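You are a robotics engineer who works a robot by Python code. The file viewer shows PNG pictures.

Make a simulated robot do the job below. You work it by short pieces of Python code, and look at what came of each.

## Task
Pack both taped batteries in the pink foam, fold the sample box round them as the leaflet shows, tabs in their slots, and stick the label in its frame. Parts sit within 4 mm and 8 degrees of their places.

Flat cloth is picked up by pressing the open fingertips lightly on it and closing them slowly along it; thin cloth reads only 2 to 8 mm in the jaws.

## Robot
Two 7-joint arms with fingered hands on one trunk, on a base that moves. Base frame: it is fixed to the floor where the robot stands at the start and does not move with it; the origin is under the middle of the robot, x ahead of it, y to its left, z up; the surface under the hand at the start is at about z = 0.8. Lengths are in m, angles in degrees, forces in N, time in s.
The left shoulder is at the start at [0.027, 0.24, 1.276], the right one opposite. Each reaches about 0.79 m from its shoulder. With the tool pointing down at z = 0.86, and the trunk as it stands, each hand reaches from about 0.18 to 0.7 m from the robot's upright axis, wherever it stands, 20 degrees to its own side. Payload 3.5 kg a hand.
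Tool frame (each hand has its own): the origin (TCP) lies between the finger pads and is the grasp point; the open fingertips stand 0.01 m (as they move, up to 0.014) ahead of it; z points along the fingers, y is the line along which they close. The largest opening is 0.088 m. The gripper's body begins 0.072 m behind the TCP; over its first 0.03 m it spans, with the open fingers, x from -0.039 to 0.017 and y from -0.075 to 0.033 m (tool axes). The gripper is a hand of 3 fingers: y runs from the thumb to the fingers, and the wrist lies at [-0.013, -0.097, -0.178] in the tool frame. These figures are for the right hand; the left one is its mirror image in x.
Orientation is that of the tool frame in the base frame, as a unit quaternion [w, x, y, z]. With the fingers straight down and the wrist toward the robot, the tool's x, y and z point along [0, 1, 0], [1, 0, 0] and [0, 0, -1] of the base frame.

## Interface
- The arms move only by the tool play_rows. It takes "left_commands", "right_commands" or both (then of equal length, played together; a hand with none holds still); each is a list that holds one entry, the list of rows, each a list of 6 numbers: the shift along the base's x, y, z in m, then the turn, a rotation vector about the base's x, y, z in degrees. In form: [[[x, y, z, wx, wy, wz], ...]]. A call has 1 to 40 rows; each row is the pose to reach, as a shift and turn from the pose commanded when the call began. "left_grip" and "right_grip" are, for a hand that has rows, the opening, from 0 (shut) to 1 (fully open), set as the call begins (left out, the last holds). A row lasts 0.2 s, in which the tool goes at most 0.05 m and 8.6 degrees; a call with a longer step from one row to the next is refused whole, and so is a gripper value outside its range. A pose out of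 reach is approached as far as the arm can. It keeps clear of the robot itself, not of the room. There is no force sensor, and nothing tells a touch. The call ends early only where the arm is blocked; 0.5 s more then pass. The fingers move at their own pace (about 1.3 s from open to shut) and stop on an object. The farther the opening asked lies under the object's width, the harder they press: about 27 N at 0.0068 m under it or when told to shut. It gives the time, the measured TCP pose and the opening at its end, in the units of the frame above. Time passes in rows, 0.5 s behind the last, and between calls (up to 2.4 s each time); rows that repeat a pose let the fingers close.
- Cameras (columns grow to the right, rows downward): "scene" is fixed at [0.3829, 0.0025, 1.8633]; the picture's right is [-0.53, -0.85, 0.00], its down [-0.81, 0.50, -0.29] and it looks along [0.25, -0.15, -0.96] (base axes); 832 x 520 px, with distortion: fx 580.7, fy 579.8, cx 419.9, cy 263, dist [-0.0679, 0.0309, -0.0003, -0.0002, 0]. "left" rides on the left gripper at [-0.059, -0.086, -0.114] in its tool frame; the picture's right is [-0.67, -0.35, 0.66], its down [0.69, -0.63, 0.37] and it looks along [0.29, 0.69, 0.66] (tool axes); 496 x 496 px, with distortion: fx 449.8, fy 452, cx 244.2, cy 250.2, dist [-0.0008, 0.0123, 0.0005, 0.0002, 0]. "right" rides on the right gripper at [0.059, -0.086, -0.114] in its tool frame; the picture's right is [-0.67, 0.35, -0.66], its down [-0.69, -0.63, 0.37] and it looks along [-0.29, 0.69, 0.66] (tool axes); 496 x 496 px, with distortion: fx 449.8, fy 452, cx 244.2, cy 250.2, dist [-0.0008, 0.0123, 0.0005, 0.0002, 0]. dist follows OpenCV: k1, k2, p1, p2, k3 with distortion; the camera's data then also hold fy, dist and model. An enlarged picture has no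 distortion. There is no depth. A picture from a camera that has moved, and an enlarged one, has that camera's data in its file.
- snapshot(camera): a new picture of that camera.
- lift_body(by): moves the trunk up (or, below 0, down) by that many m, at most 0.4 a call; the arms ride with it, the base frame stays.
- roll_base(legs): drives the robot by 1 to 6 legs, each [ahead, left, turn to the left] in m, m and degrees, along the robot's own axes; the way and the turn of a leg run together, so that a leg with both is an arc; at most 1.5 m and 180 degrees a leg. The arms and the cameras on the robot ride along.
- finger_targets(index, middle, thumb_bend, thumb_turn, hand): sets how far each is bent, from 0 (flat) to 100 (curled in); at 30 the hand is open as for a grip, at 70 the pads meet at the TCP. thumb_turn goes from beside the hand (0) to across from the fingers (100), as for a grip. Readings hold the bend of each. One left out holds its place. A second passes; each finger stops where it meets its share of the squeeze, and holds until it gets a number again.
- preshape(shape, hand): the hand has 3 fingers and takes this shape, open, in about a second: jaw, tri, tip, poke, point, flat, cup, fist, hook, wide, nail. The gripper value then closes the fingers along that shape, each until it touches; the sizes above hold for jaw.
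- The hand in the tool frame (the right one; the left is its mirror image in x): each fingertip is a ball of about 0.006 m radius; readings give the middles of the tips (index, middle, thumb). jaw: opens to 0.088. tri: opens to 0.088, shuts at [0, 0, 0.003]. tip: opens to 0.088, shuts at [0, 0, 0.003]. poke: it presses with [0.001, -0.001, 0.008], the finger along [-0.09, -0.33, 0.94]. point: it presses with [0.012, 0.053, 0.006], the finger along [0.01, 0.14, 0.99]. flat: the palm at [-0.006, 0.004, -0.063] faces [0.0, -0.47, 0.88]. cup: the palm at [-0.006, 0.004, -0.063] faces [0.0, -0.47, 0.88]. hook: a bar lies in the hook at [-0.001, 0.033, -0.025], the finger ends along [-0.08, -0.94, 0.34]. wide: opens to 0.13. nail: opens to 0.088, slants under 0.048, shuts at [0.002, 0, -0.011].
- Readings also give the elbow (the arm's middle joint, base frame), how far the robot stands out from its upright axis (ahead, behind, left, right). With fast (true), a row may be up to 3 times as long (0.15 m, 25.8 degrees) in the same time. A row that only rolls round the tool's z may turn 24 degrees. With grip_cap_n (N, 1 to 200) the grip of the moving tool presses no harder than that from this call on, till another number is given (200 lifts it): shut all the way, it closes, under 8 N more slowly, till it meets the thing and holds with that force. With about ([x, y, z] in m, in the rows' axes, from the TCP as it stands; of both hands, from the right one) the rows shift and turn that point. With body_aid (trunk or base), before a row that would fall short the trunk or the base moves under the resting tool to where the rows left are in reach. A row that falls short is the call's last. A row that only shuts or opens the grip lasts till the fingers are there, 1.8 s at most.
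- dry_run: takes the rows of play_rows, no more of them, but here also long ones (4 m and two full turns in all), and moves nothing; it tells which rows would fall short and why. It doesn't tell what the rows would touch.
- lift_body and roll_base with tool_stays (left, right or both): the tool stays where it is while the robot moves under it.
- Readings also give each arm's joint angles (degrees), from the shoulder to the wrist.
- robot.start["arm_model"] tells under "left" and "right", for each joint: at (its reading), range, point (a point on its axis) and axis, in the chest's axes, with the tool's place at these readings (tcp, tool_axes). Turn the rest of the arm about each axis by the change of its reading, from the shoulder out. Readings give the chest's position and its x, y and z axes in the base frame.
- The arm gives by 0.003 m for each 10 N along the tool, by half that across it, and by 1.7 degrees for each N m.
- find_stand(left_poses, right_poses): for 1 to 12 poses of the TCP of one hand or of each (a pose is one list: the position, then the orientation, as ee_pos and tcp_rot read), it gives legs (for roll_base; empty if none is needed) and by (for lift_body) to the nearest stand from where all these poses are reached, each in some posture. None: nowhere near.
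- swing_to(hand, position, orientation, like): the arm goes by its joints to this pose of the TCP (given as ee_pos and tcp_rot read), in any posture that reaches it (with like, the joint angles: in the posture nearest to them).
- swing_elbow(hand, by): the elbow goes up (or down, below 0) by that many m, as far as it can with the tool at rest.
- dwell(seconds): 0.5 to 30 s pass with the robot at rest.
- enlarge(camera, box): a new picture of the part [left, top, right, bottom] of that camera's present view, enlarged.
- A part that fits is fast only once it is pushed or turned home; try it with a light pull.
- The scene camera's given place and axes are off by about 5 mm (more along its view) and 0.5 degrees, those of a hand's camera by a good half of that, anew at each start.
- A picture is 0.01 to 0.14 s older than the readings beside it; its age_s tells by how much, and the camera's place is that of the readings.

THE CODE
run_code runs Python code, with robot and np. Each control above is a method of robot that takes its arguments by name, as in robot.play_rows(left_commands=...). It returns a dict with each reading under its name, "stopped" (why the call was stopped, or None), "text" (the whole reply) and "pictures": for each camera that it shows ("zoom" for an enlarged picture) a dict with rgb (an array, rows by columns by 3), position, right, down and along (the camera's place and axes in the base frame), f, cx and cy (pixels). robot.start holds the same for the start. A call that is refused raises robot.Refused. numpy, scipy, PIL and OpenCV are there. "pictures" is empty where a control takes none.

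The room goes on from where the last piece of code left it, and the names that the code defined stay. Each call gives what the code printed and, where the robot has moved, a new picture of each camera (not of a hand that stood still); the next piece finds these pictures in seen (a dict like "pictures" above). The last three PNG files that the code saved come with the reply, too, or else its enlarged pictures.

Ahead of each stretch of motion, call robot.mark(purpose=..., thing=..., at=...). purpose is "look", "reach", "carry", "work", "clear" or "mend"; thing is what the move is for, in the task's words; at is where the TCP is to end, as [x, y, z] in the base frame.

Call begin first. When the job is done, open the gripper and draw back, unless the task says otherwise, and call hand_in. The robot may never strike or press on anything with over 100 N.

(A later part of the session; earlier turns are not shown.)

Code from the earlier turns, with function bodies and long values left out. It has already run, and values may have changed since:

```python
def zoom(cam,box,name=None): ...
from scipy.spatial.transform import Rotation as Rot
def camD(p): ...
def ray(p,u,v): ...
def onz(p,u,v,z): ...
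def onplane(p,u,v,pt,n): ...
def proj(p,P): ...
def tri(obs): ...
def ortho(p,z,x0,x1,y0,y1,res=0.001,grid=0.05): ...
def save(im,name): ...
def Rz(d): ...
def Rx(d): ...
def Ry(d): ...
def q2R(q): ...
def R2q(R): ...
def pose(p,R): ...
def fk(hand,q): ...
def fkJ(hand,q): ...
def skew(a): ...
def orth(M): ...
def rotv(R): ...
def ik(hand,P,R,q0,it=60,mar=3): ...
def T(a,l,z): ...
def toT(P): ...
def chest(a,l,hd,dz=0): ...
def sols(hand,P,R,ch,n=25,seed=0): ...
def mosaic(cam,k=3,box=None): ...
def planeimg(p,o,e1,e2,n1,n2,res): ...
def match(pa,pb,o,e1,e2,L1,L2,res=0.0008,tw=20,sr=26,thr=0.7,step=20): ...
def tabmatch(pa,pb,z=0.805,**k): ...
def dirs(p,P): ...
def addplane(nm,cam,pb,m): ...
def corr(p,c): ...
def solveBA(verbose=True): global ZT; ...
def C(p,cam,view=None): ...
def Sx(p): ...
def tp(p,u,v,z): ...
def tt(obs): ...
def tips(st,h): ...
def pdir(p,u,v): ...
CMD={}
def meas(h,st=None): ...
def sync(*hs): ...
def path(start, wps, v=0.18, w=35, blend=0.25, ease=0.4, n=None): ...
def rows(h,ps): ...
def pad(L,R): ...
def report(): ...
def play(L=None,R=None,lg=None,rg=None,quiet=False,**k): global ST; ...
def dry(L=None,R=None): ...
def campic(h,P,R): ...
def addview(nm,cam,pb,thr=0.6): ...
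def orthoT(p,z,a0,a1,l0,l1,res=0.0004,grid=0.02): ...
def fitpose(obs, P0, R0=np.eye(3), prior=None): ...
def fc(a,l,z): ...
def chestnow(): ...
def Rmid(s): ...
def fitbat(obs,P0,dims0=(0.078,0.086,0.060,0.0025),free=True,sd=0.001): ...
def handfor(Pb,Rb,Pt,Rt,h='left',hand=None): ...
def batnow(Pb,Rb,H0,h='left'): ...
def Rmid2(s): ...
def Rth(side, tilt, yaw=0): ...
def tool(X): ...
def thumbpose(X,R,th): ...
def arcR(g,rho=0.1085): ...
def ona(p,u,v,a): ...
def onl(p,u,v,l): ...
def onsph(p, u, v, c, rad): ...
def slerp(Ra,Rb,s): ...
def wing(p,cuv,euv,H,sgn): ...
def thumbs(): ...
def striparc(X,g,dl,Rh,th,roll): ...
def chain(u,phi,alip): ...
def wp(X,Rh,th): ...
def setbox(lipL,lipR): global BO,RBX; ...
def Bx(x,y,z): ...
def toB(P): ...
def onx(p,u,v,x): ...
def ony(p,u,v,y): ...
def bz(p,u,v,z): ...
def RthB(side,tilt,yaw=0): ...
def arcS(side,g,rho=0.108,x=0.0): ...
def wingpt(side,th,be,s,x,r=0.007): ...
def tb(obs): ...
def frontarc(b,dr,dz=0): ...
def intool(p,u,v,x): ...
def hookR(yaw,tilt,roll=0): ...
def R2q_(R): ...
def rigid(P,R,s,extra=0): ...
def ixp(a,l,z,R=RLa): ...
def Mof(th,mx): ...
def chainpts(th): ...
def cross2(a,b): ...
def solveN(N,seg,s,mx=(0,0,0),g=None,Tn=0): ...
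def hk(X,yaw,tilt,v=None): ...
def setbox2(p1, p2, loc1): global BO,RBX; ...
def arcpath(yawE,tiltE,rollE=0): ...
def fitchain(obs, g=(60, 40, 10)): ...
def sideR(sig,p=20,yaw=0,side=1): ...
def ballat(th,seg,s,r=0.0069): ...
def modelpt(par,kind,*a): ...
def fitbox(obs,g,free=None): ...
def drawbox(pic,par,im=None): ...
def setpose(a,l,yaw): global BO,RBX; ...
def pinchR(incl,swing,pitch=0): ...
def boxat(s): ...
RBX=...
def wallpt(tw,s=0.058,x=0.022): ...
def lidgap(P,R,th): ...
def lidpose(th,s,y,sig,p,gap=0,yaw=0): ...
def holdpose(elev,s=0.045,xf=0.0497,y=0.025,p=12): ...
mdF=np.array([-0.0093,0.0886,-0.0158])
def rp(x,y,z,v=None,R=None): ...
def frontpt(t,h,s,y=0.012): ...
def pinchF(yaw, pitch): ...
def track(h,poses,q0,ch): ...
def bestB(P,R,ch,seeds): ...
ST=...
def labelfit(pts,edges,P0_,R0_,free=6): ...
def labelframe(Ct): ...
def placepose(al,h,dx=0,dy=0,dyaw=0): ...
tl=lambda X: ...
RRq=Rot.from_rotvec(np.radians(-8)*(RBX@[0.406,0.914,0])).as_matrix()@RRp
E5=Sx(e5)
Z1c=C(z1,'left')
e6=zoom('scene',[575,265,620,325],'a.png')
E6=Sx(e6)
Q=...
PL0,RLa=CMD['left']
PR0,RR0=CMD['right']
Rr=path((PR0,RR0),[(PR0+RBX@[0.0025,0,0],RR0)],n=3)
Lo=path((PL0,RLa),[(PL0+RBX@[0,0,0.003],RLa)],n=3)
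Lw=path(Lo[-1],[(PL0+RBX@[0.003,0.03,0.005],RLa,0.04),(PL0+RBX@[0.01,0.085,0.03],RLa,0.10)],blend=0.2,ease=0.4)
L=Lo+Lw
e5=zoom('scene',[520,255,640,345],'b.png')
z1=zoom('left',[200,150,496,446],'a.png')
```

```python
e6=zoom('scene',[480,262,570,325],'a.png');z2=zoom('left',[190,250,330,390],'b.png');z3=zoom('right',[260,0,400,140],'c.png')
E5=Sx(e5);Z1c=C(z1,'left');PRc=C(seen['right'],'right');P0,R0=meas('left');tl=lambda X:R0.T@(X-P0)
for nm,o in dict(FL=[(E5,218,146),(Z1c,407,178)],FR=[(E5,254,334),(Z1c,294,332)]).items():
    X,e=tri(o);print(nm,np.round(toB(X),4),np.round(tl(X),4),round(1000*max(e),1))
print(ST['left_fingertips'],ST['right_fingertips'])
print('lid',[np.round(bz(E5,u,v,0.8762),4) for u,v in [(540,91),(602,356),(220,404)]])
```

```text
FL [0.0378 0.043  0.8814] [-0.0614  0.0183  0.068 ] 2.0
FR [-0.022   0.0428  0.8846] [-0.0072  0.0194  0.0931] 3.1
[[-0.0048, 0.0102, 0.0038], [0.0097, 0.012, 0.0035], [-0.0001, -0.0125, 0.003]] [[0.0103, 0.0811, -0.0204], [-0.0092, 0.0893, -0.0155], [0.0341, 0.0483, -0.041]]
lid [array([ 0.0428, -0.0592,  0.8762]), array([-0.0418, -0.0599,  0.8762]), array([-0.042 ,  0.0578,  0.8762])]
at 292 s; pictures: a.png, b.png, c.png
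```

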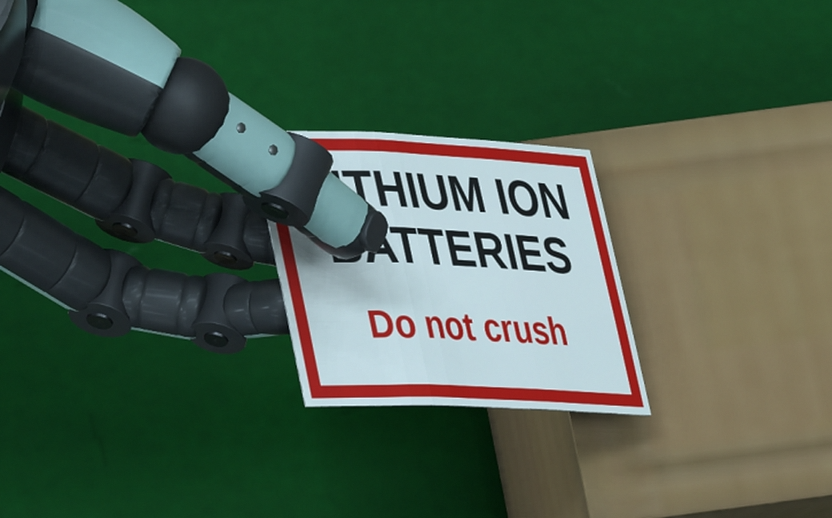

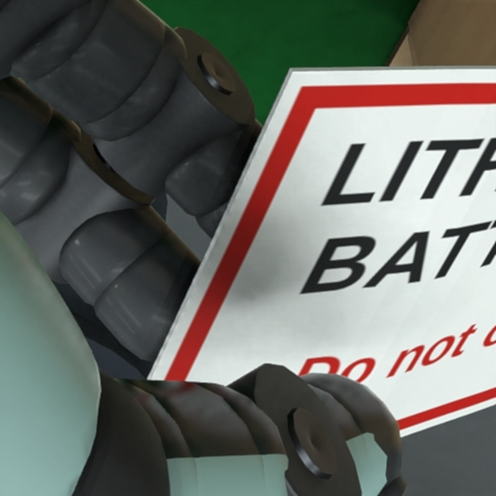

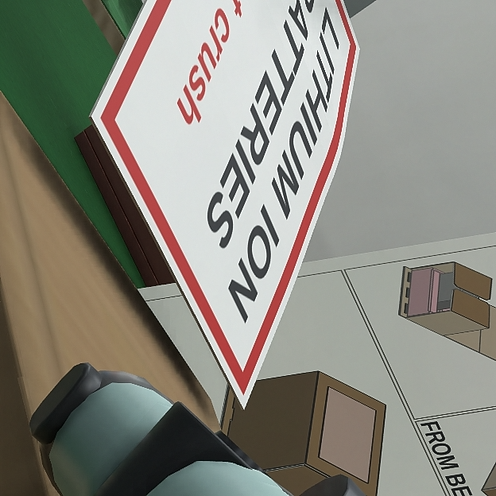

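```python
E6=Sx(e6);Z3=C(z3,'right');Z2=C(z2,'left');z1b=zoom('left',[200,200,450,450],'a.png');Z1b=C(z1b,'left')
FLp,e1_=tri([(E6,590,149),(Z3,246,408)]);FRp,e2_=tri([(E6,651,415),(Z3,91,119)])
print('FL',np.round(toB(FLp),4),np.round(1000*max(e1_),1),'FR',np.round(toB(FRp),4),np.round(1000*max(e2_),1))
xL=toB(FLp)[0]
print('left edge by left cam',[np.round(onx(Z1c,u,v,xL+0.001),4).tolist() for u,v in [(120,203),(180,203),(238,202),(280,196),(325,189),(407,178)]])
print('left edge by right cam',[np.round(onx(Z3,u,v,xL),4).tolist() for u,v in [(246,408),(300,275),(341,165),(358,50),(345,0)]])
print('NR',[np.round(onx(E6,305,406,x_),4) for x_ in (-0.021,-0.022,-0.023)],[np.round(bz(E6,305,406,z_),4) for z_ in (0.922,0.927)])
print([np.round(toB(x),4) for x in tips(ST,'left')])
```

```text
FL [0.0361 0.045  0.8828] 0.7 FR [-0.0234  0.044   0.8873] 0.5
left edge by left cam [[0.0371, 0.1222, 0.9189], [0.0371, 0.1088, 0.914], [0.0371, 0.0945, 0.9085], [0.0371, 0.0826, 0.9022], [0.0371, 0.0686, 0.8945], [0.0371, 0.0389, 0.879]]
left edge by right cam [[0.0361, 0.046, 0.8825], [0.0361, 0.0699, 0.8988], [0.0361, 0.0913, 0.9126], [0.0361, 0.1201, 0.924], [0.0361, 0.1379, 0.9262]]
NR [array([-0.021 ,  0.1237,  0.9332]), array([-0.022 ,  0.1246,  0.9384]), array([-0.023 ,  0.1255,  0.9435])] [array([-0.0188,  0.1217,  0.922 ]), array([-0.0198,  0.1226,  0.927 ])]
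[array([0.0152, 0.1176, 0.9175]), array([0.0022, 0.1241, 0.9188]), array([0.013 , 0.1127, 0.9401])]
at 292 s; pictures: a.png
```

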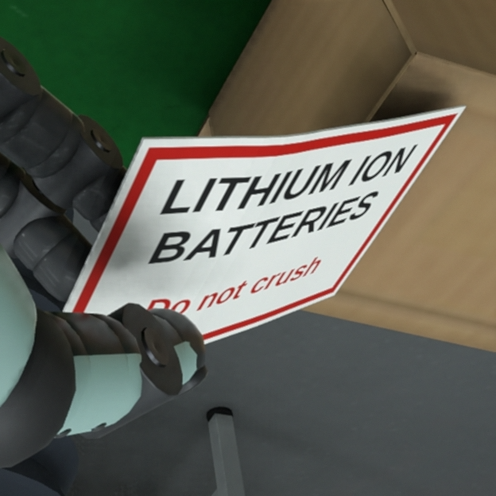

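```python
P0,R0=meas('left');tl=lambda X:R0.T@(X-P0)
FLb=np.array([0.0361,0.045,0.8828]);FRb=np.array([-0.0234,0.044,0.8873]);wv=(FLb-FRb)/np.linalg.norm(FLb-FRb)
Nb=np.array([0.0083,0.123,0.9235])
Ct=dict(FL=tl(Bx(*FLb)),FR=tl(Bx(*FRb)),NL=tl(Bx(*(Nb+0.03*wv))),NR=tl(Bx(*(Nb-0.03*wv))))
Ft,Mt=labelframe(Ct);print(np.round(RBX.T@R0@Mt,3))
Pd,Rd=placepose(26.2,0.005,dx=0.0006,dyaw=0.15)
print('turn',np.round(Rot.from_matrix(RBX.T@Rd@R0.T@RBX).as_rotvec(degrees=True),1),'shift',np.round((Pd-P0)@RBX,4),[np.round(toB(Pd+Rd@np.array(t)),4) for t in ST['left_fingertips']])
PLc0,RLc0=CMD['left'];Pg=(PLc0+(Pd-P0),Rd@R0.T@RLc0)
L=path(CMD['left'],[(PLc0+RBX@[-0.002,-0.025,0.008],slerp(RLc0,Pg[1],0.4),0.06),(Pg[0]+RBX@[0,0.004,0.008],Pg[1],0.08),Pg+(0.025,)],blend=0.2,ease=0.4)
Rr=path(CMD['right'],[thumbpose(Bx(0.0125,-0.036,0.885),RRq,mdF),thumbpose(Bx(0.0125,-0.041,0.901),RRq,mdF)],v=0.04,blend=0.1,ease=0.3)
print([np.round(toB(P+R@Ft),3).tolist() for P,R in L]);print(len(L),len(Rr))
d=robot.dry_run(left_commands=rows('left',L))['text'];print(d[:60])
if d.startswith('every'):
    robot.mark(purpose='mend',thing='label (it came away on the fingers; lay it again)',at=[float(x) for x in L[-1][0]])
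    play(L=L,R=Rr)
    e5=zoom('scene',[535,262,625,325],'b.png');z3=zoom('right',[200,0,400,260],'c.png')
    for h in ('left','right'): print(h,[np.round(toB(x),4) for x in tips(ST,h)])
```

```text
[[-0.018  0.997  0.075]
 [-0.898  0.017 -0.44 ]
 [-0.44  -0.075  0.895]]
turn [ 0.1 -4.3 -0.5] shift [-0.0082 -0.0903 -0.003 ] [array([0.0078, 0.0273, 0.9146]), array([-0.0052,  0.0339,  0.915 ]), array([0.0039, 0.0224, 0.937 ])]
[[0.004, 0.04, 0.886], [0.004, 0.032, 0.889], [0.004, 0.02, 0.892], [0.003, 0.006, 0.893], [0.001, -0.009, 0.892], [0.0, -0.025, 0.891], [-0.001, -0.039, 0.89], [-0.001, -0.045, 0.886], [-0.001, -0.046, 0.883], [-0.001, -0.047, 0.882]]
10 5
every row is in reach
left fingertips at the last pose, as n
["left joints allow a turn about the tool's z of: [180.0, -40.0]", "right joints allow a turn about the tool's z of: [100.0, -200.0]"]
left T [ 0.5492 -0.1259  0.9255] err mm [ 0.7  0.3 -0.9] deg [-0.   0.2  0.1] w 0.0105 bend [64.0, 65.0, 65.0, 100.0] q [52.7, 29.7, -47.0, 77.1, 114.9, -91.7, 154.2] elb [0.47 0.25 1.08]
right T [ 0.5136 -0.2652  0.862 ] err mm [-1.2  0.6  0.4] deg [-0.   0.1 -0.3] w 0.0 bend [2.0, 1.0, 32.0, 0.0] q [28.0, 32.4, -22.6, 84.8, 102.6, -74.3, -47.8] elb [ 0.15 -0.4   1.01]
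left [array([0.0063, 0.0269, 0.912 ]), array([-0.0067,  0.033 ,  0.9144]), array([0.0023, 0.0216, 0.9364])]
right [array([-0.0082, -0.0427,  0.8967]), array([ 0.0114, -0.0414,  0.8982]), array([-0.0486, -0.0619,  0.909 ])]
at 294 s; pictures: scene, right, left, b.png, c.png
```

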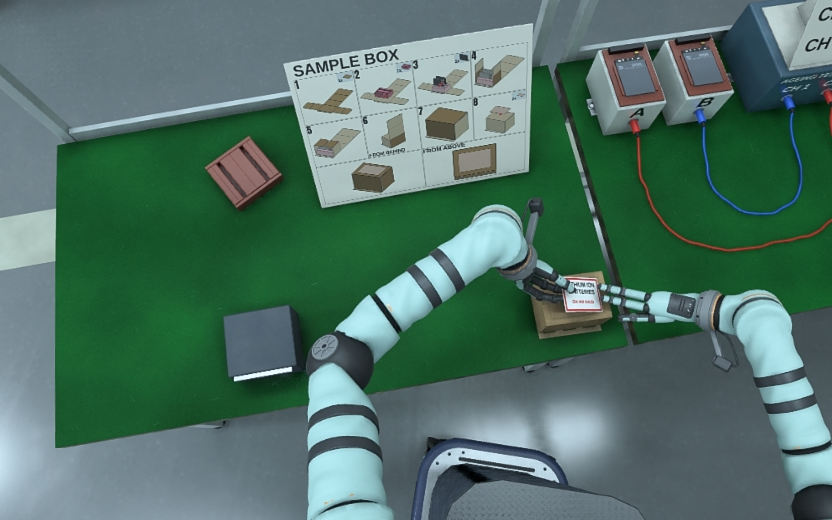

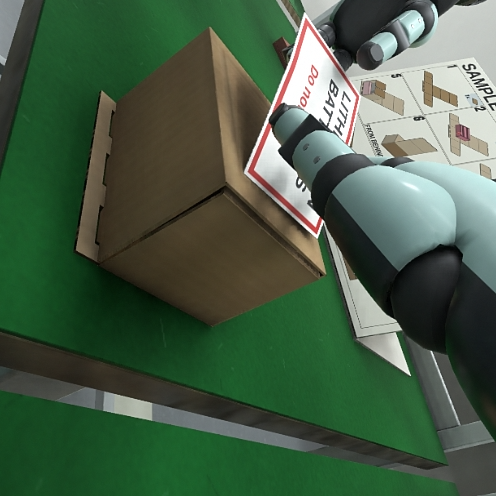

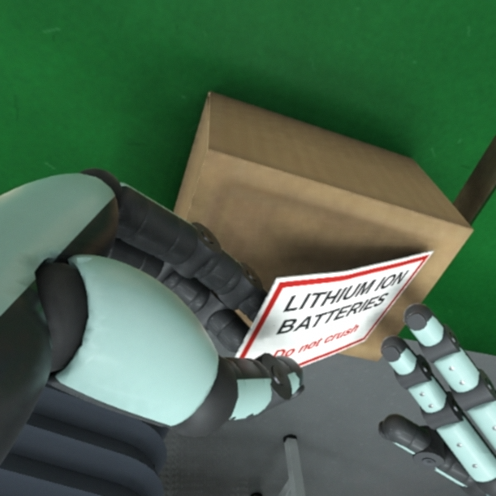

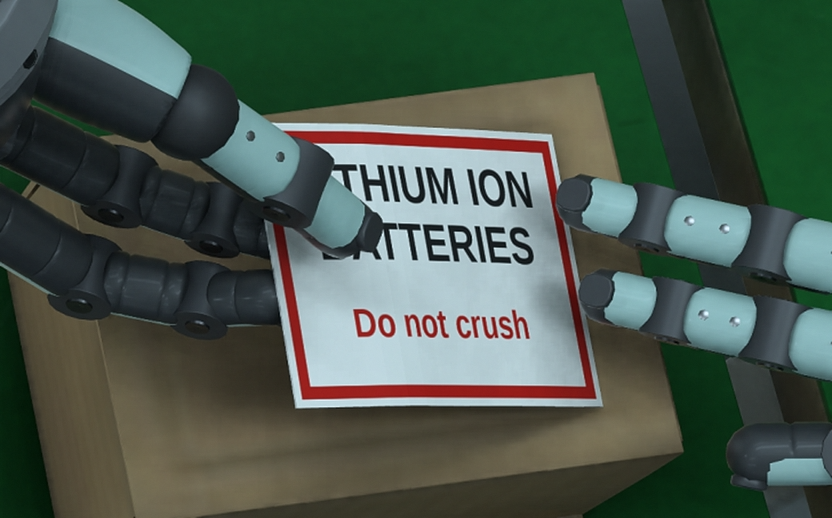

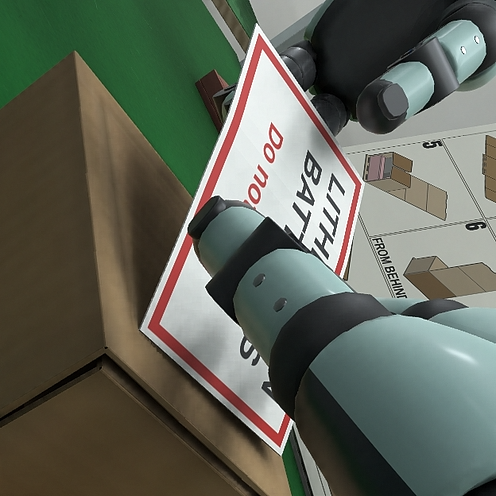

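```python
E5=Sx(e5);Z3=C(z3,'right');PRc=C(seen['right'],'right');PLc=C(seen['left'],'left')
print('FL',tb([(E5,552,134),(Z3,281,455)]),tb([(E5,552,134),(PLc,433,251)]))
print('FR',tb([(E5,603,406),(Z3,139,330)]))
print('NR',tb([(E5,296,408),(Z3,258,23)]))
print('lid FR',tb([(E5,683,451),(Z3,105,347)]),'lid RR',tb([(E5,594,72),(PRc,322,275)]),tb([(E5,594,72),(PLc,473,230)]),'lid FL',tb([(E5,135,519),(Z3,76,51)]))
```

```text
FL (array([ 0.0301, -0.0464,  0.8802]), 0.9) (array([ 0.0308, -0.0478,  0.8768]), 1.1)
FR (array([-0.029 , -0.0457,  0.8767]), 1.2)
NR (array([-0.0299,  0.032 ,  0.9226]), 0.9)
lid FR (array([-0.041 , -0.0604,  0.8757]), 0.6) lid RR (array([ 0.0433, -0.0596,  0.8741]), 0.3) (array([ 0.0442, -0.0608,  0.8739]), 1.1) lid FL (array([-0.0411,  0.0579,  0.8761]), 0.5)
at 294 s; pictures: none, as the robot has not moved
```

```python
PL0,RLa=CMD['left'];PR0,RR0=CMD['right']
L=path((PL0,RLa),[(PL0+RBX@[0.0008,0.0003,-0.003],RLa),(PL0+RBX@[0.001,0.0037,-0.0115],RLa)],v=0.018,blend=0.1,ease=0.3)
Pp=thumbpose(Bx(0.0125,-0.0325,0.8685),RRq,mdF)
Rr=path((PR0,RR0),[thumbpose(Bx(0.0125,-0.035,0.893),RRq,mdF)+(0.013,),thumbpose(Bx(0.0125,-0.0325,0.884),RRq,mdF)+(0.02,),Pp+(0.025,)],blend=0.1,ease=0.3)
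print(len(L),len(Rr))
robot.mark(purpose='work',thing='label (press its right end on firmly)',at=[float(x) for x in Pp[0]])
play(L=L,R=Rr)
e5=zoom('scene',[535,262,625,325],'b.png')
for h in ('left','right'): print(h,[np.round(toB(x),4) for x in tips(ST,h)])
print(ST['right_fingertips'])
```

```text
5 11
["left joints allow a turn about the tool's z of: [170.0, -40.0]", "right joints allow a turn about the tool's z of: [90.0, -200.0]"]
left T [ 0.5508 -0.1235  0.9161] err mm [ 1.2 -1.   1.2] deg [-0.1  0.1  0. ] w 0.0111 bend [65.0, 65.0, 65.0, 100.0] q [51.9, 29.2, -47.1, 75.3, 114.2, -91.1, 152.1] elb [0.46 0.24 1.07]
right T [ 0.5141 -0.2576  0.8349] err mm [-1.  -0.3  5.8] deg [ 1.7 -0.8 -0. ] w 0.0 bend [0.0, 0.0, 32.0, 0.0] q [26.9, 29.1, -22.3, 79.8, 102.6, -72.1, -54.4] elb [ 0.15 -0.38  0.99]
left [array([0.0078, 0.0293, 0.9027]), array([-0.0051,  0.0354,  0.905 ]), array([0.0038, 0.024 , 0.927 ])]
right [array([-0.0089, -0.0325,  0.8795]), array([ 0.0118, -0.0324,  0.8789]), array([-0.0492, -0.0559,  0.8831])]
[[0.0088, 0.0831, -0.0228], [-0.0095, 0.0909, -0.0171], [0.0341, 0.0483, -0.041]]
at 297 s; pictures: scene, right, left, b.png
```

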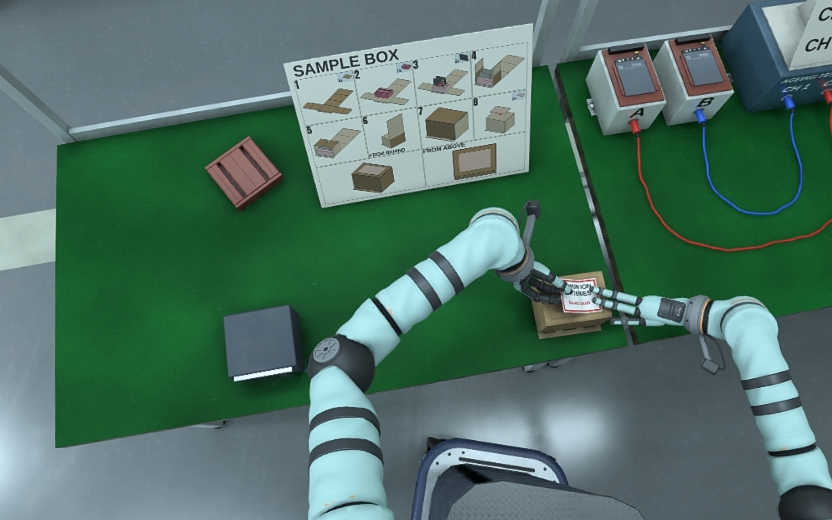

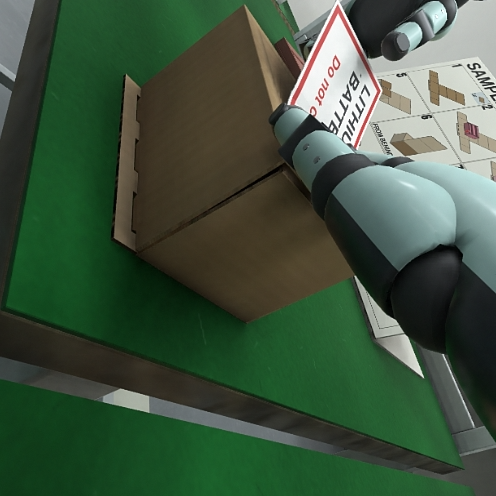

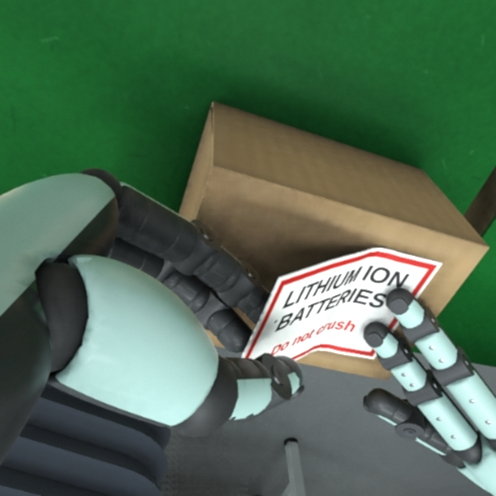

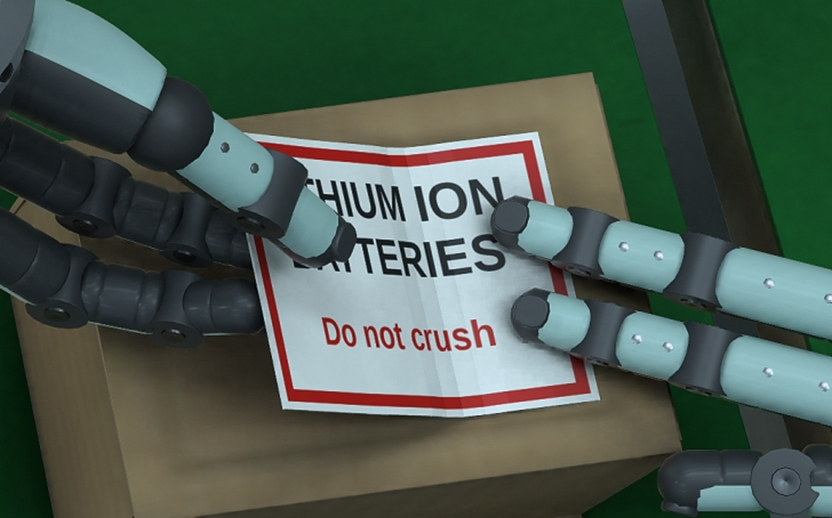

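```python
E5=Sx(e5)
Q={nm:bz(E5,*uv,0.8760) for nm,uv in dict(FL=(538,131),FR=(599,400),JL=(400,147),JR=(462,416),lidRR=(592,71),lidFR=(682,451)).items()}
for k,v in Q.items(): print(k,np.round(v,4))
mr,mf=Q['lidRR'][0]-Q['FL'][0],Q['FR'][0]-Q['lidFR'][0];print('margins rear/front',round(mr,4),round(mf,4),'right',round((Q['FL'][1]+Q['FR'][1]-Q['lidRR'][1]-Q['lidFR'][1])/2,4))
if abs(mr-mf)<0.005:
    PL0,RLa=CMD['left']
    L=path((PL0,RLa),[(PL0+RBX@[0,0.0028,-0.0035],RLa)],n=4)
    robot.mark(purpose='work',thing='label (lay its middle down)',at=[float(x) for x in L[-1][0]])
    play(L=L,lg=0.26)
    e5=zoom('scene',[535,262,625,325],'b.png');z3=zoom('right',[230,0,400,200],'c.png')
    for h in ('left','right'): print(h,[np.round(toB(x),4) for x in tips(ST,h)])
```

```text
FL [ 0.0314 -0.0443  0.876 ]
FR [-0.0285 -0.0446  0.876 ]
JL [ 0.0316 -0.0139  0.876 ]
JR [-0.0283 -0.015   0.876 ]
lidRR [ 0.0432 -0.0587  0.876 ]
lidFR [-0.0415 -0.0597  0.876 ]
margins rear/front 0.0118 0.013 right 0.0148
["left joints allow a turn about the tool's z of: [170.0, -40.0]"]
left T [ 0.5515 -0.1194  0.9116] err mm [1.8 0.4 0.2] deg [-0.1  0.1  0. ] w 0.0323 bend [55.0, 55.0, 56.0, 100.0] q [51.4, 29.5, -47.0, 75.4, 114.0, -90.9, 151.5] elb [0.46 0.24 1.07]
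right T [ 0.5145 -0.2574  0.8346] err mm [-0.6 -0.1  5.5] deg [ 1.6 -0.7 -0.4] w 0.0 bend [0.0, 0.0, 32.0, 0.0] q [27.0, 29.1, -22.4, 79.8, 102.4, -72.1, -54.1] elb [ 0.15 -0.38  0.99]
left [array([0.0098, 0.0366, 0.8879]), array([-0.0043,  0.0434,  0.8902]), array([0.0038, 0.0248, 0.933 ])]
right [array([-0.0095, -0.0318,  0.8794]), array([ 0.0127, -0.0324,  0.8784]), array([-0.0484, -0.0555,  0.8828])]
at 298 s; pictures: scene, left, b.png, c.png
```

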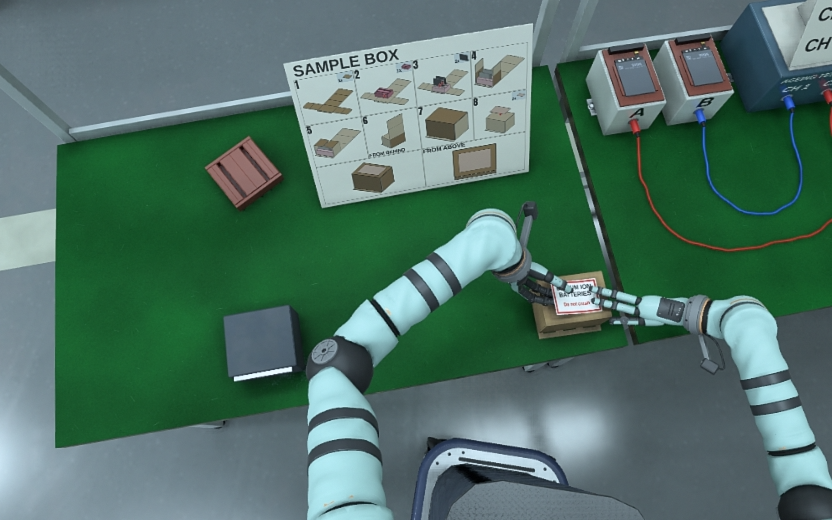

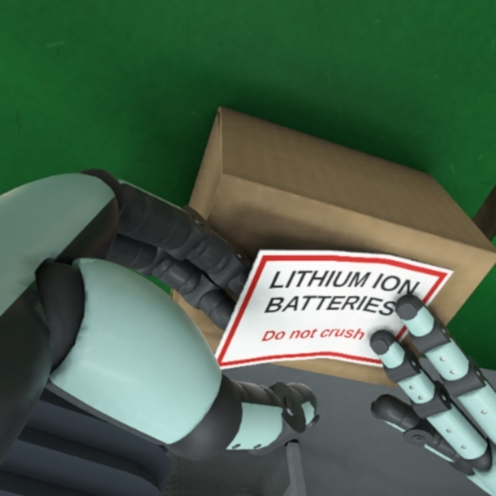

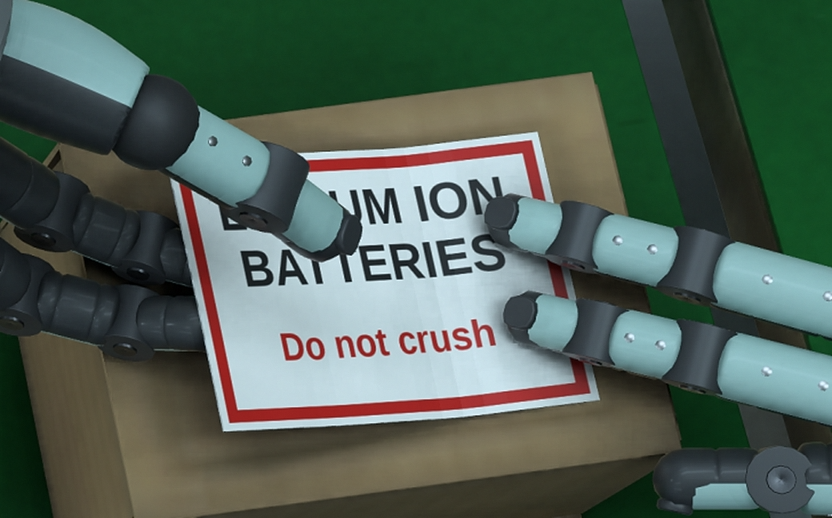

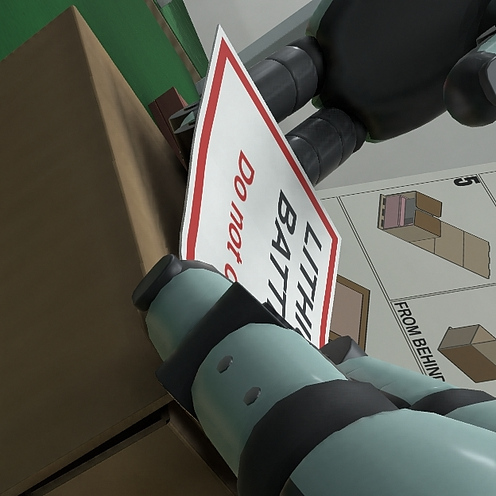

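```python
PL0,RLa=CMD['left']
L=path((PL0,RLa),[(PL0+RBX@[0,0.006,-0.0005],RLa)],n=3)
robot.mark(purpose='clear',thing='label (slide the fingers out from under it)',at=[float(x) for x in L[-1][0]])
play(L=L)
e5=zoom('scene',[535,262,625,325],'b.png');z3=zoom('right',[230,0,400,200],'c.png')
for h in ('left','right'): print(h,[np.round(toB(x),4) for x in tips(ST,h)])
```

```text
["left joints allow a turn about the tool's z of: [170.0, -40.0]"]
left T [ 0.5505 -0.1138  0.913 ] err mm [ 0.6 -0.1  2.1] deg [-0.1  0.1  0. ] w 0.0322 bend [55.0, 55.0, 56.0, 100.0] q [51.0, 30.2, -46.9, 76.0, 114.4, -91.0, 151.4] elb [0.46 0.25 1.07]
right T [ 0.5147 -0.2564  0.837 ] err mm [-0.4  0.9  7.9] deg [ 1.7 -0.9 -0.2] w 0.0 bend [0.0, 0.0, 32.0, 0.0] q [27.0, 29.0, -22.3, 79.9, 102.6, -72.0, -54.2] elb [ 0.15 -0.38  0.99]
left [array([0.0086, 0.0421, 0.8893]), array([-0.0055,  0.0489,  0.8916]), array([0.0026, 0.0303, 0.9344])]
right [array([-0.0097, -0.0319,  0.88  ]), array([ 0.0125, -0.0327,  0.8785]), array([-0.0486, -0.0546,  0.8851])]
at 300 s; pictures: scene, left, b.png, c.png
```

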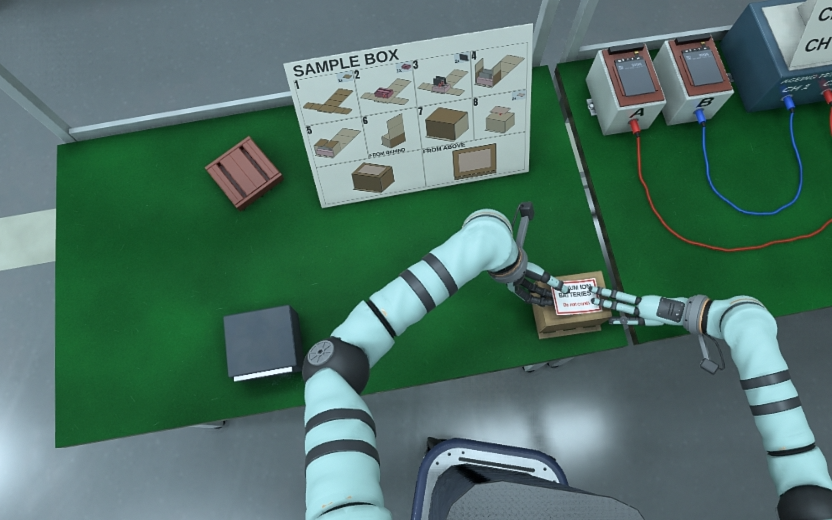

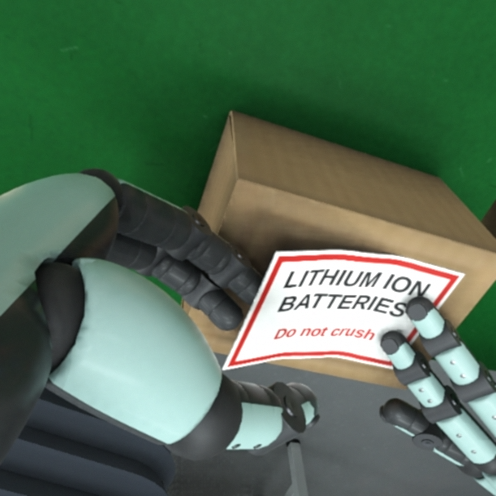

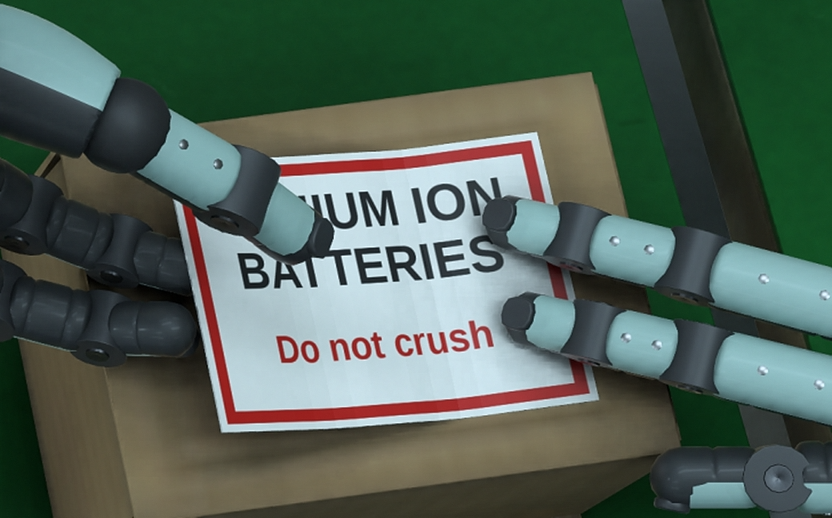

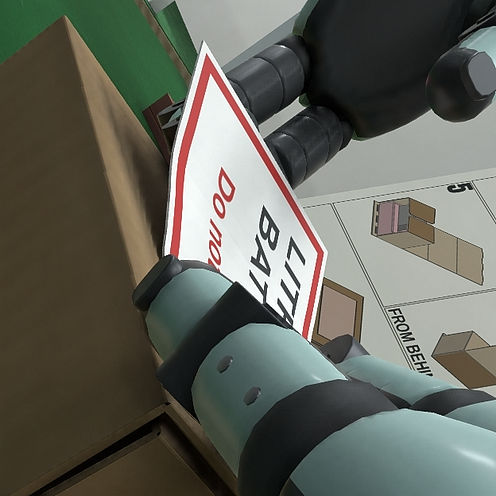

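```python
import inspect
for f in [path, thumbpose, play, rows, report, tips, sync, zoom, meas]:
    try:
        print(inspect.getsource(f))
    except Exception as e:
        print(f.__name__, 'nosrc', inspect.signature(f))
print(CMD)
print(toB(CMD['left'][0]), toB(CMD['right'][0]))
print(mdF)
zoom('scene',[515,250,645,335],'z1')
```

```text
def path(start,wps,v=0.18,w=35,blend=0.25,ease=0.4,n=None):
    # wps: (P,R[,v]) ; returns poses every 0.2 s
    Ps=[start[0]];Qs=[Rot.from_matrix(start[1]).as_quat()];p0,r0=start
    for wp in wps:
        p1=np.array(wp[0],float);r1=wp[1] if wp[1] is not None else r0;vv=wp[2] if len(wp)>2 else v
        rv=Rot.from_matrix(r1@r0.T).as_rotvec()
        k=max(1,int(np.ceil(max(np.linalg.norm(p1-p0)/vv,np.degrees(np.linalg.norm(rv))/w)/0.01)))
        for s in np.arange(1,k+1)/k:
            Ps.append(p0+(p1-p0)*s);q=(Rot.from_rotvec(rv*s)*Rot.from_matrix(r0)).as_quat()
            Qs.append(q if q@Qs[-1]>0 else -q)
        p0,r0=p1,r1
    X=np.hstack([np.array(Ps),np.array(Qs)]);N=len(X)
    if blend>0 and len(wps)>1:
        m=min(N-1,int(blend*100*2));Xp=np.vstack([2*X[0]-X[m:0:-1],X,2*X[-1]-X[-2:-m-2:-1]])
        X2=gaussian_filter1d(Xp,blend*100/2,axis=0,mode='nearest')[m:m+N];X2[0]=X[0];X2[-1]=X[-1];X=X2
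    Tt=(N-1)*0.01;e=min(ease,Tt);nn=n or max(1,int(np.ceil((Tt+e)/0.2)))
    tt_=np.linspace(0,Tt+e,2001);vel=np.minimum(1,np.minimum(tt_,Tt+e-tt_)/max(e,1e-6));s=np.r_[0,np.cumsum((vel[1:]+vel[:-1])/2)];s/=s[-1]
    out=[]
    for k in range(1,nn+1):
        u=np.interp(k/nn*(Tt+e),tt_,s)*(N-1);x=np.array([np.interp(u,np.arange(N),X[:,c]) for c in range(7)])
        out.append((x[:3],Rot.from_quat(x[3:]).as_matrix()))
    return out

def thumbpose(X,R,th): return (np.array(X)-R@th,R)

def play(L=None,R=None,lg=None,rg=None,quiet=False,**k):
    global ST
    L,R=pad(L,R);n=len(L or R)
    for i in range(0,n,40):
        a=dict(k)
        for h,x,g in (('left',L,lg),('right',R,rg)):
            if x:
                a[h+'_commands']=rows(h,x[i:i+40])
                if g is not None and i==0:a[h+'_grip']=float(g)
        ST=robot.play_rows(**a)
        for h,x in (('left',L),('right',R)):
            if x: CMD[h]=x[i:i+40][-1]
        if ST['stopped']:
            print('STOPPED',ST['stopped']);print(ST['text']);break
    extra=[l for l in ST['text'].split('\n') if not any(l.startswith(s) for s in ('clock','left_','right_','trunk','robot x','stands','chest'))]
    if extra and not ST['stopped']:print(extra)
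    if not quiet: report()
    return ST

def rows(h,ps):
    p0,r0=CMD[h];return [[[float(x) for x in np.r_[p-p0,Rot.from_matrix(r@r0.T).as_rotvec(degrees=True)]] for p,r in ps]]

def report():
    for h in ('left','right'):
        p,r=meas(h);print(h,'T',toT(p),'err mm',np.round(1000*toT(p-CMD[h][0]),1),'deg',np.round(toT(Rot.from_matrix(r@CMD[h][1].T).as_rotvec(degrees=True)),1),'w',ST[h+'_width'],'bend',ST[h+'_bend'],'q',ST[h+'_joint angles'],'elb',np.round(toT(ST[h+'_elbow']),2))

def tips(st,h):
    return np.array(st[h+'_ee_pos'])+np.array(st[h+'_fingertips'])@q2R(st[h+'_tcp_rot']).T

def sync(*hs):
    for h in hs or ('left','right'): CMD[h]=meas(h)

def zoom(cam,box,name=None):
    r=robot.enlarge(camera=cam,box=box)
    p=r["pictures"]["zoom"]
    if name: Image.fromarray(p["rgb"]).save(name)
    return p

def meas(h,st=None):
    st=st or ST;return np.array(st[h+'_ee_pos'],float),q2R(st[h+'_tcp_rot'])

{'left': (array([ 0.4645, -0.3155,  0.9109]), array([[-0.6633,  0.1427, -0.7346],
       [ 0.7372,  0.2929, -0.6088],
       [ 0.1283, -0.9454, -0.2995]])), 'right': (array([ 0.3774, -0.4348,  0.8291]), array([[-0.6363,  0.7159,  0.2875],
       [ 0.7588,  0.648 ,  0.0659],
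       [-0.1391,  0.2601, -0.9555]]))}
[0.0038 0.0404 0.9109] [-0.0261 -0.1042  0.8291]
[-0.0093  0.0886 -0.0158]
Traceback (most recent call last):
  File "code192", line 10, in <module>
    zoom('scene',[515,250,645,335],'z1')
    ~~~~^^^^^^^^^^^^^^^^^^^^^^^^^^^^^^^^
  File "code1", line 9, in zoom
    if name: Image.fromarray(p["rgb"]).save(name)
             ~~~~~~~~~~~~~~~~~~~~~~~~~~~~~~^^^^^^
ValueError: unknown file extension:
at 300 s; pictures: 558_zoom.png
```

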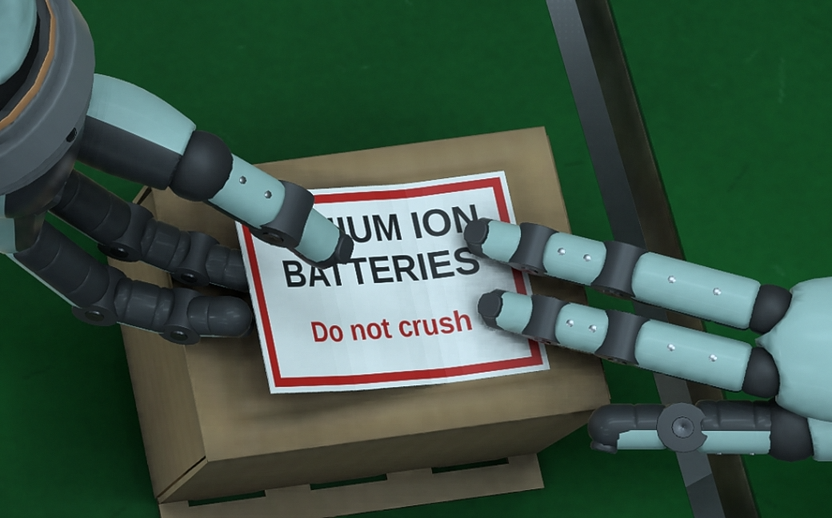

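```python
p0,r0=CMD['left']
d=lambda x,y,z: RBX@np.array([x,y,z])
L=path(CMD['left'],[(p0+d(0,0.03,0.001),r0)],v=0.03)
robot.mark(purpose='clear',thing='label',at=[float(x) for x in L[-1][0]])
play(L=L)
print([toB(t) for t in tips(ST,'left')],[toB(t) for t in tips(ST,'right')])
zoom('scene',[515,250,645,335],'z1.png')
```

```text
["left joints allow a turn about the tool's z of: [180.0, -40.0]"]
left T [ 0.5527 -0.0841  0.9128] err mm [ 1.8 -0.3  0.9] deg [-0.2  0.1  0.1] w 0.0322 bend [55.0, 55.0, 56.0, 100.0] q [48.0, 34.1, -44.9, 79.9, 115.7, -92.7, 151.1] elb [0.45 0.28 1.07]
right T [ 0.5147 -0.2559  0.8373] err mm [-0.4  1.4  8.2] deg [ 1.7 -0.9 -0.2] w 0.0806 bend [0.0, 0.0, 32.0, 0.0] q [27.0, 29.0, -22.3, 79.7, 102.6, -72.0, -54.4] elb [ 0.15 -0.38  0.99]
[array([0.0098, 0.0718, 0.8891]), array([-0.0043,  0.0786,  0.8914]), array([0.0038, 0.0601, 0.9342])] [array([-0.0097, -0.0314,  0.8803]), array([ 0.0125, -0.0323,  0.8788]), array([-0.0486, -0.0541,  0.8854])]
at 302 s; pictures: scene, right, left, z1.png
```

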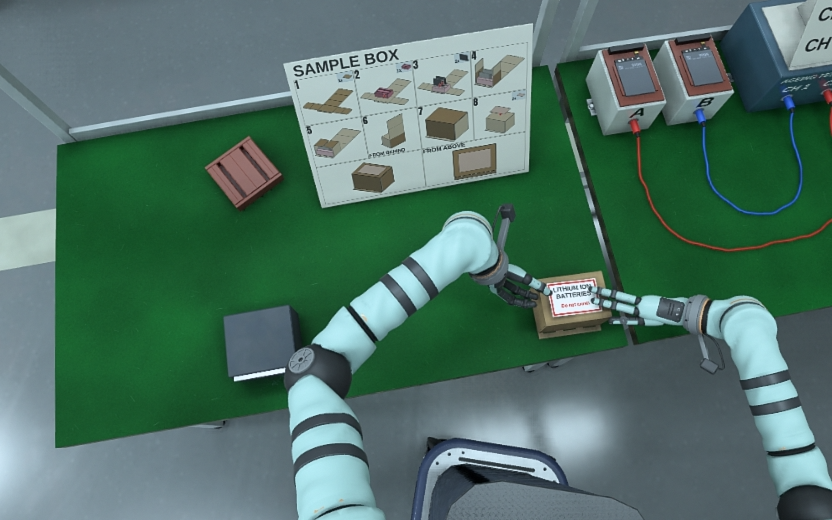

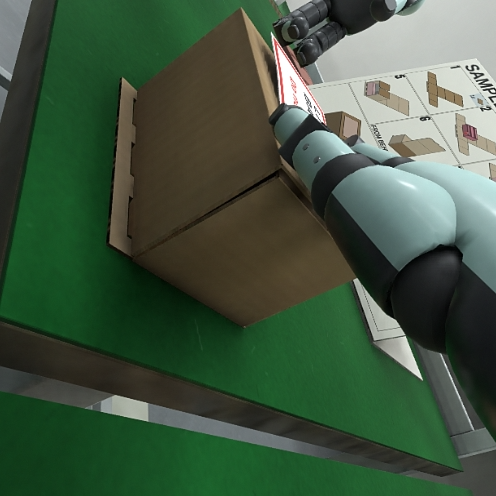

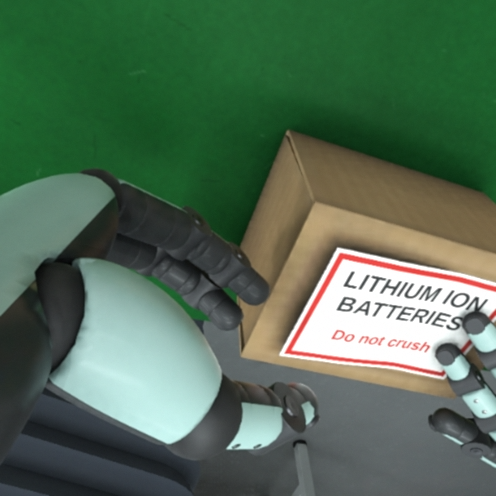

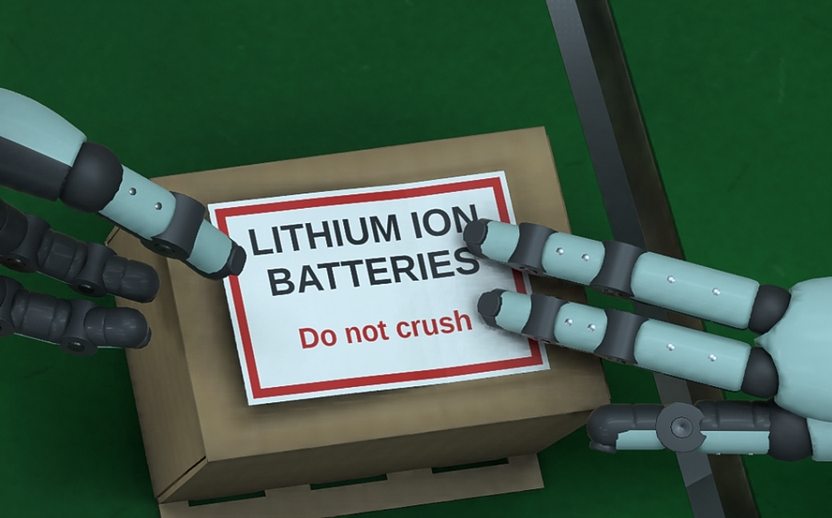

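```python
pr=lambda y,z: thumbpose(Bx(0.0125,y,z),RRq,mdF)
p0,r0=CMD['left']
L=path(CMD['left'],[(p0+d(0,0.035,0.02),r0)],v=0.05)
R=path(CMD['right'],[pr(-0.0325,0.892)+(0.05,),pr(0.000,0.894)+(0.06,),pr(0.000,0.8685)+(0.03,)],blend=0.15)
R=R+[R[-1]]*4
print(len(L),len(R))
robot.mark(purpose='work',thing='label',at=[float(x) for x in R[-1][0]])
play(L=L,R=R)
print([toB(t) for t in tips(ST,'left')],[toB(t) for t in tips(ST,'right')])
zoom('scene',[515,250,645,335],'z1.png')
```

```text
7 16
["left joints allow a turn about the tool's z of: [190.0, -40.0]", "right joints allow a turn about the tool's z of: [80.0, -210.0]"]
left T [ 0.5542 -0.048   0.9324] err mm [2.2 0.8 0.5] deg [-0.1  0.2  0.2] w 0.0322 bend [55.0, 55.0, 56.0, 100.0] q [46.6, 40.7, -43.6, 86.0, 119.9, -94.4, 152.3] elb [0.45 0.31 1.08]
right T [ 0.5148 -0.2227  0.8362] err mm [-1.4  2.1  7.1] deg [ 1.2 -0.5 -0.3] w 0.0001 bend [0.0, 0.0, 32.0, 0.0] q [26.4, 26.3, -24.3, 82.9, 96.8, -70.3, -50.0] elb [ 0.15 -0.37  0.99]
[array([0.0101, 0.1081, 0.9087]), array([-0.004 ,  0.1148,  0.911 ]), array([0.0042, 0.0962, 0.9538])] [array([-0.0104,  0.0028,  0.8806]), array([0.0109, 0.0016, 0.8798]), array([-0.0492, -0.0206,  0.8841])]
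at 306 s; pictures: scene, right, left, z1.png
```

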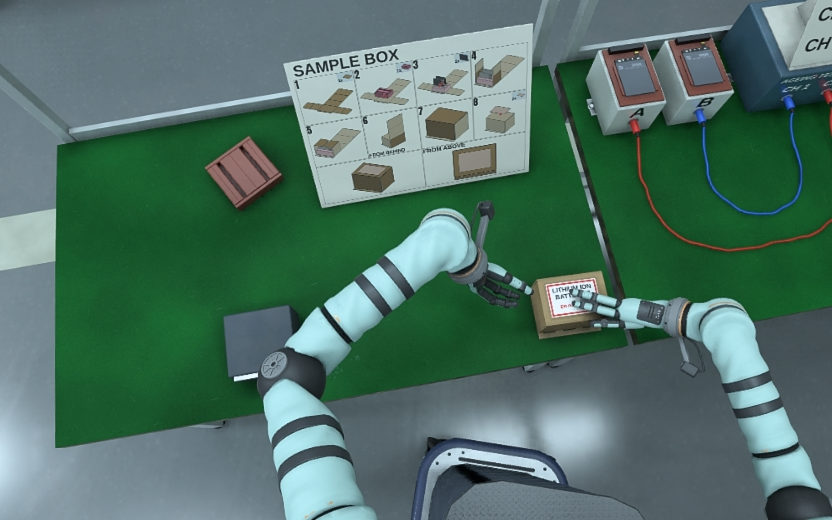

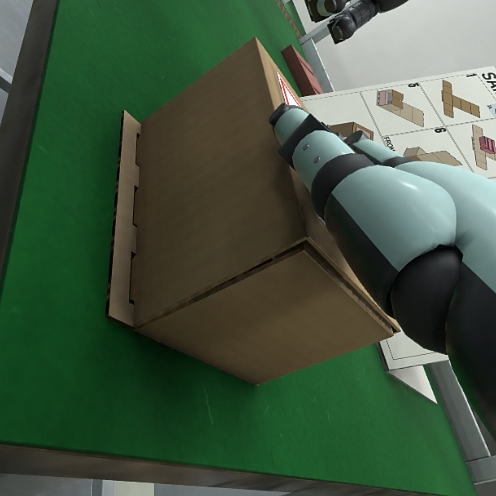

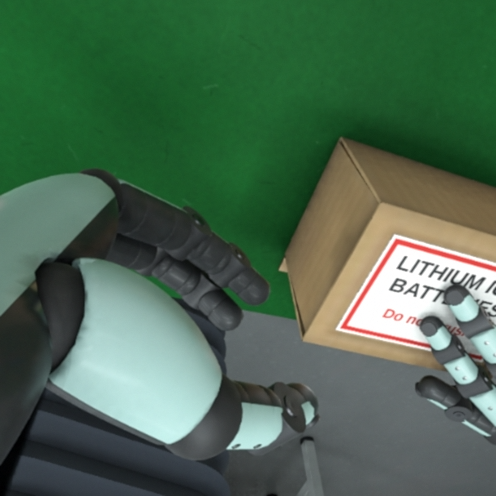

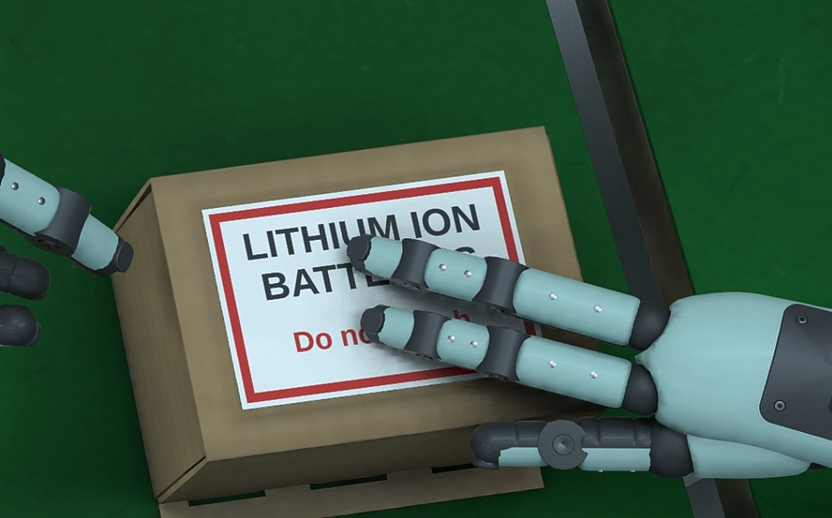

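```python
R=path(CMD['right'],[pr(0.000,0.890)+(0.05,),pr(0.029,0.892)+(0.06,),pr(0.029,0.8685)+(0.03,)],blend=0.15)
R=R+[R[-1]]*4
robot.mark(purpose='work',thing='label',at=[float(x) for x in R[-1][0]])
play(R=R)
print([toB(t) for t in tips(ST,'right')])
zoom('scene',[515,250,645,335],'z1.png')
```

```text
["right joints allow a turn about the tool's z of: [80.0, -290.0]"]
left T [ 0.5541 -0.0483  0.9324] err mm [2.  0.5 0.5] deg [-0.   0.2  0.1] w 0.0322 bend [55.0, 55.0, 56.0, 100.0] q [46.6, 40.6, -43.6, 86.0, 119.9, -94.4, 152.3] elb [0.45 0.31 1.08]
right T [ 0.516  -0.1938  0.8355] err mm [-1.1  2.1  6.4] deg [ 1.6 -0.6 -0.2] w 0.0001 bend [0.0, 0.0, 32.0, 0.0] q [26.4, 24.4, -26.6, 84.7, 93.0, -67.8, -47.2] elb [ 0.16 -0.36  0.98]
[array([-0.0094,  0.0308,  0.8782]), array([0.0111, 0.0304, 0.8796]), array([-0.049 ,  0.0081,  0.8837])]
at 309 s; pictures: scene, right, z1.png
```

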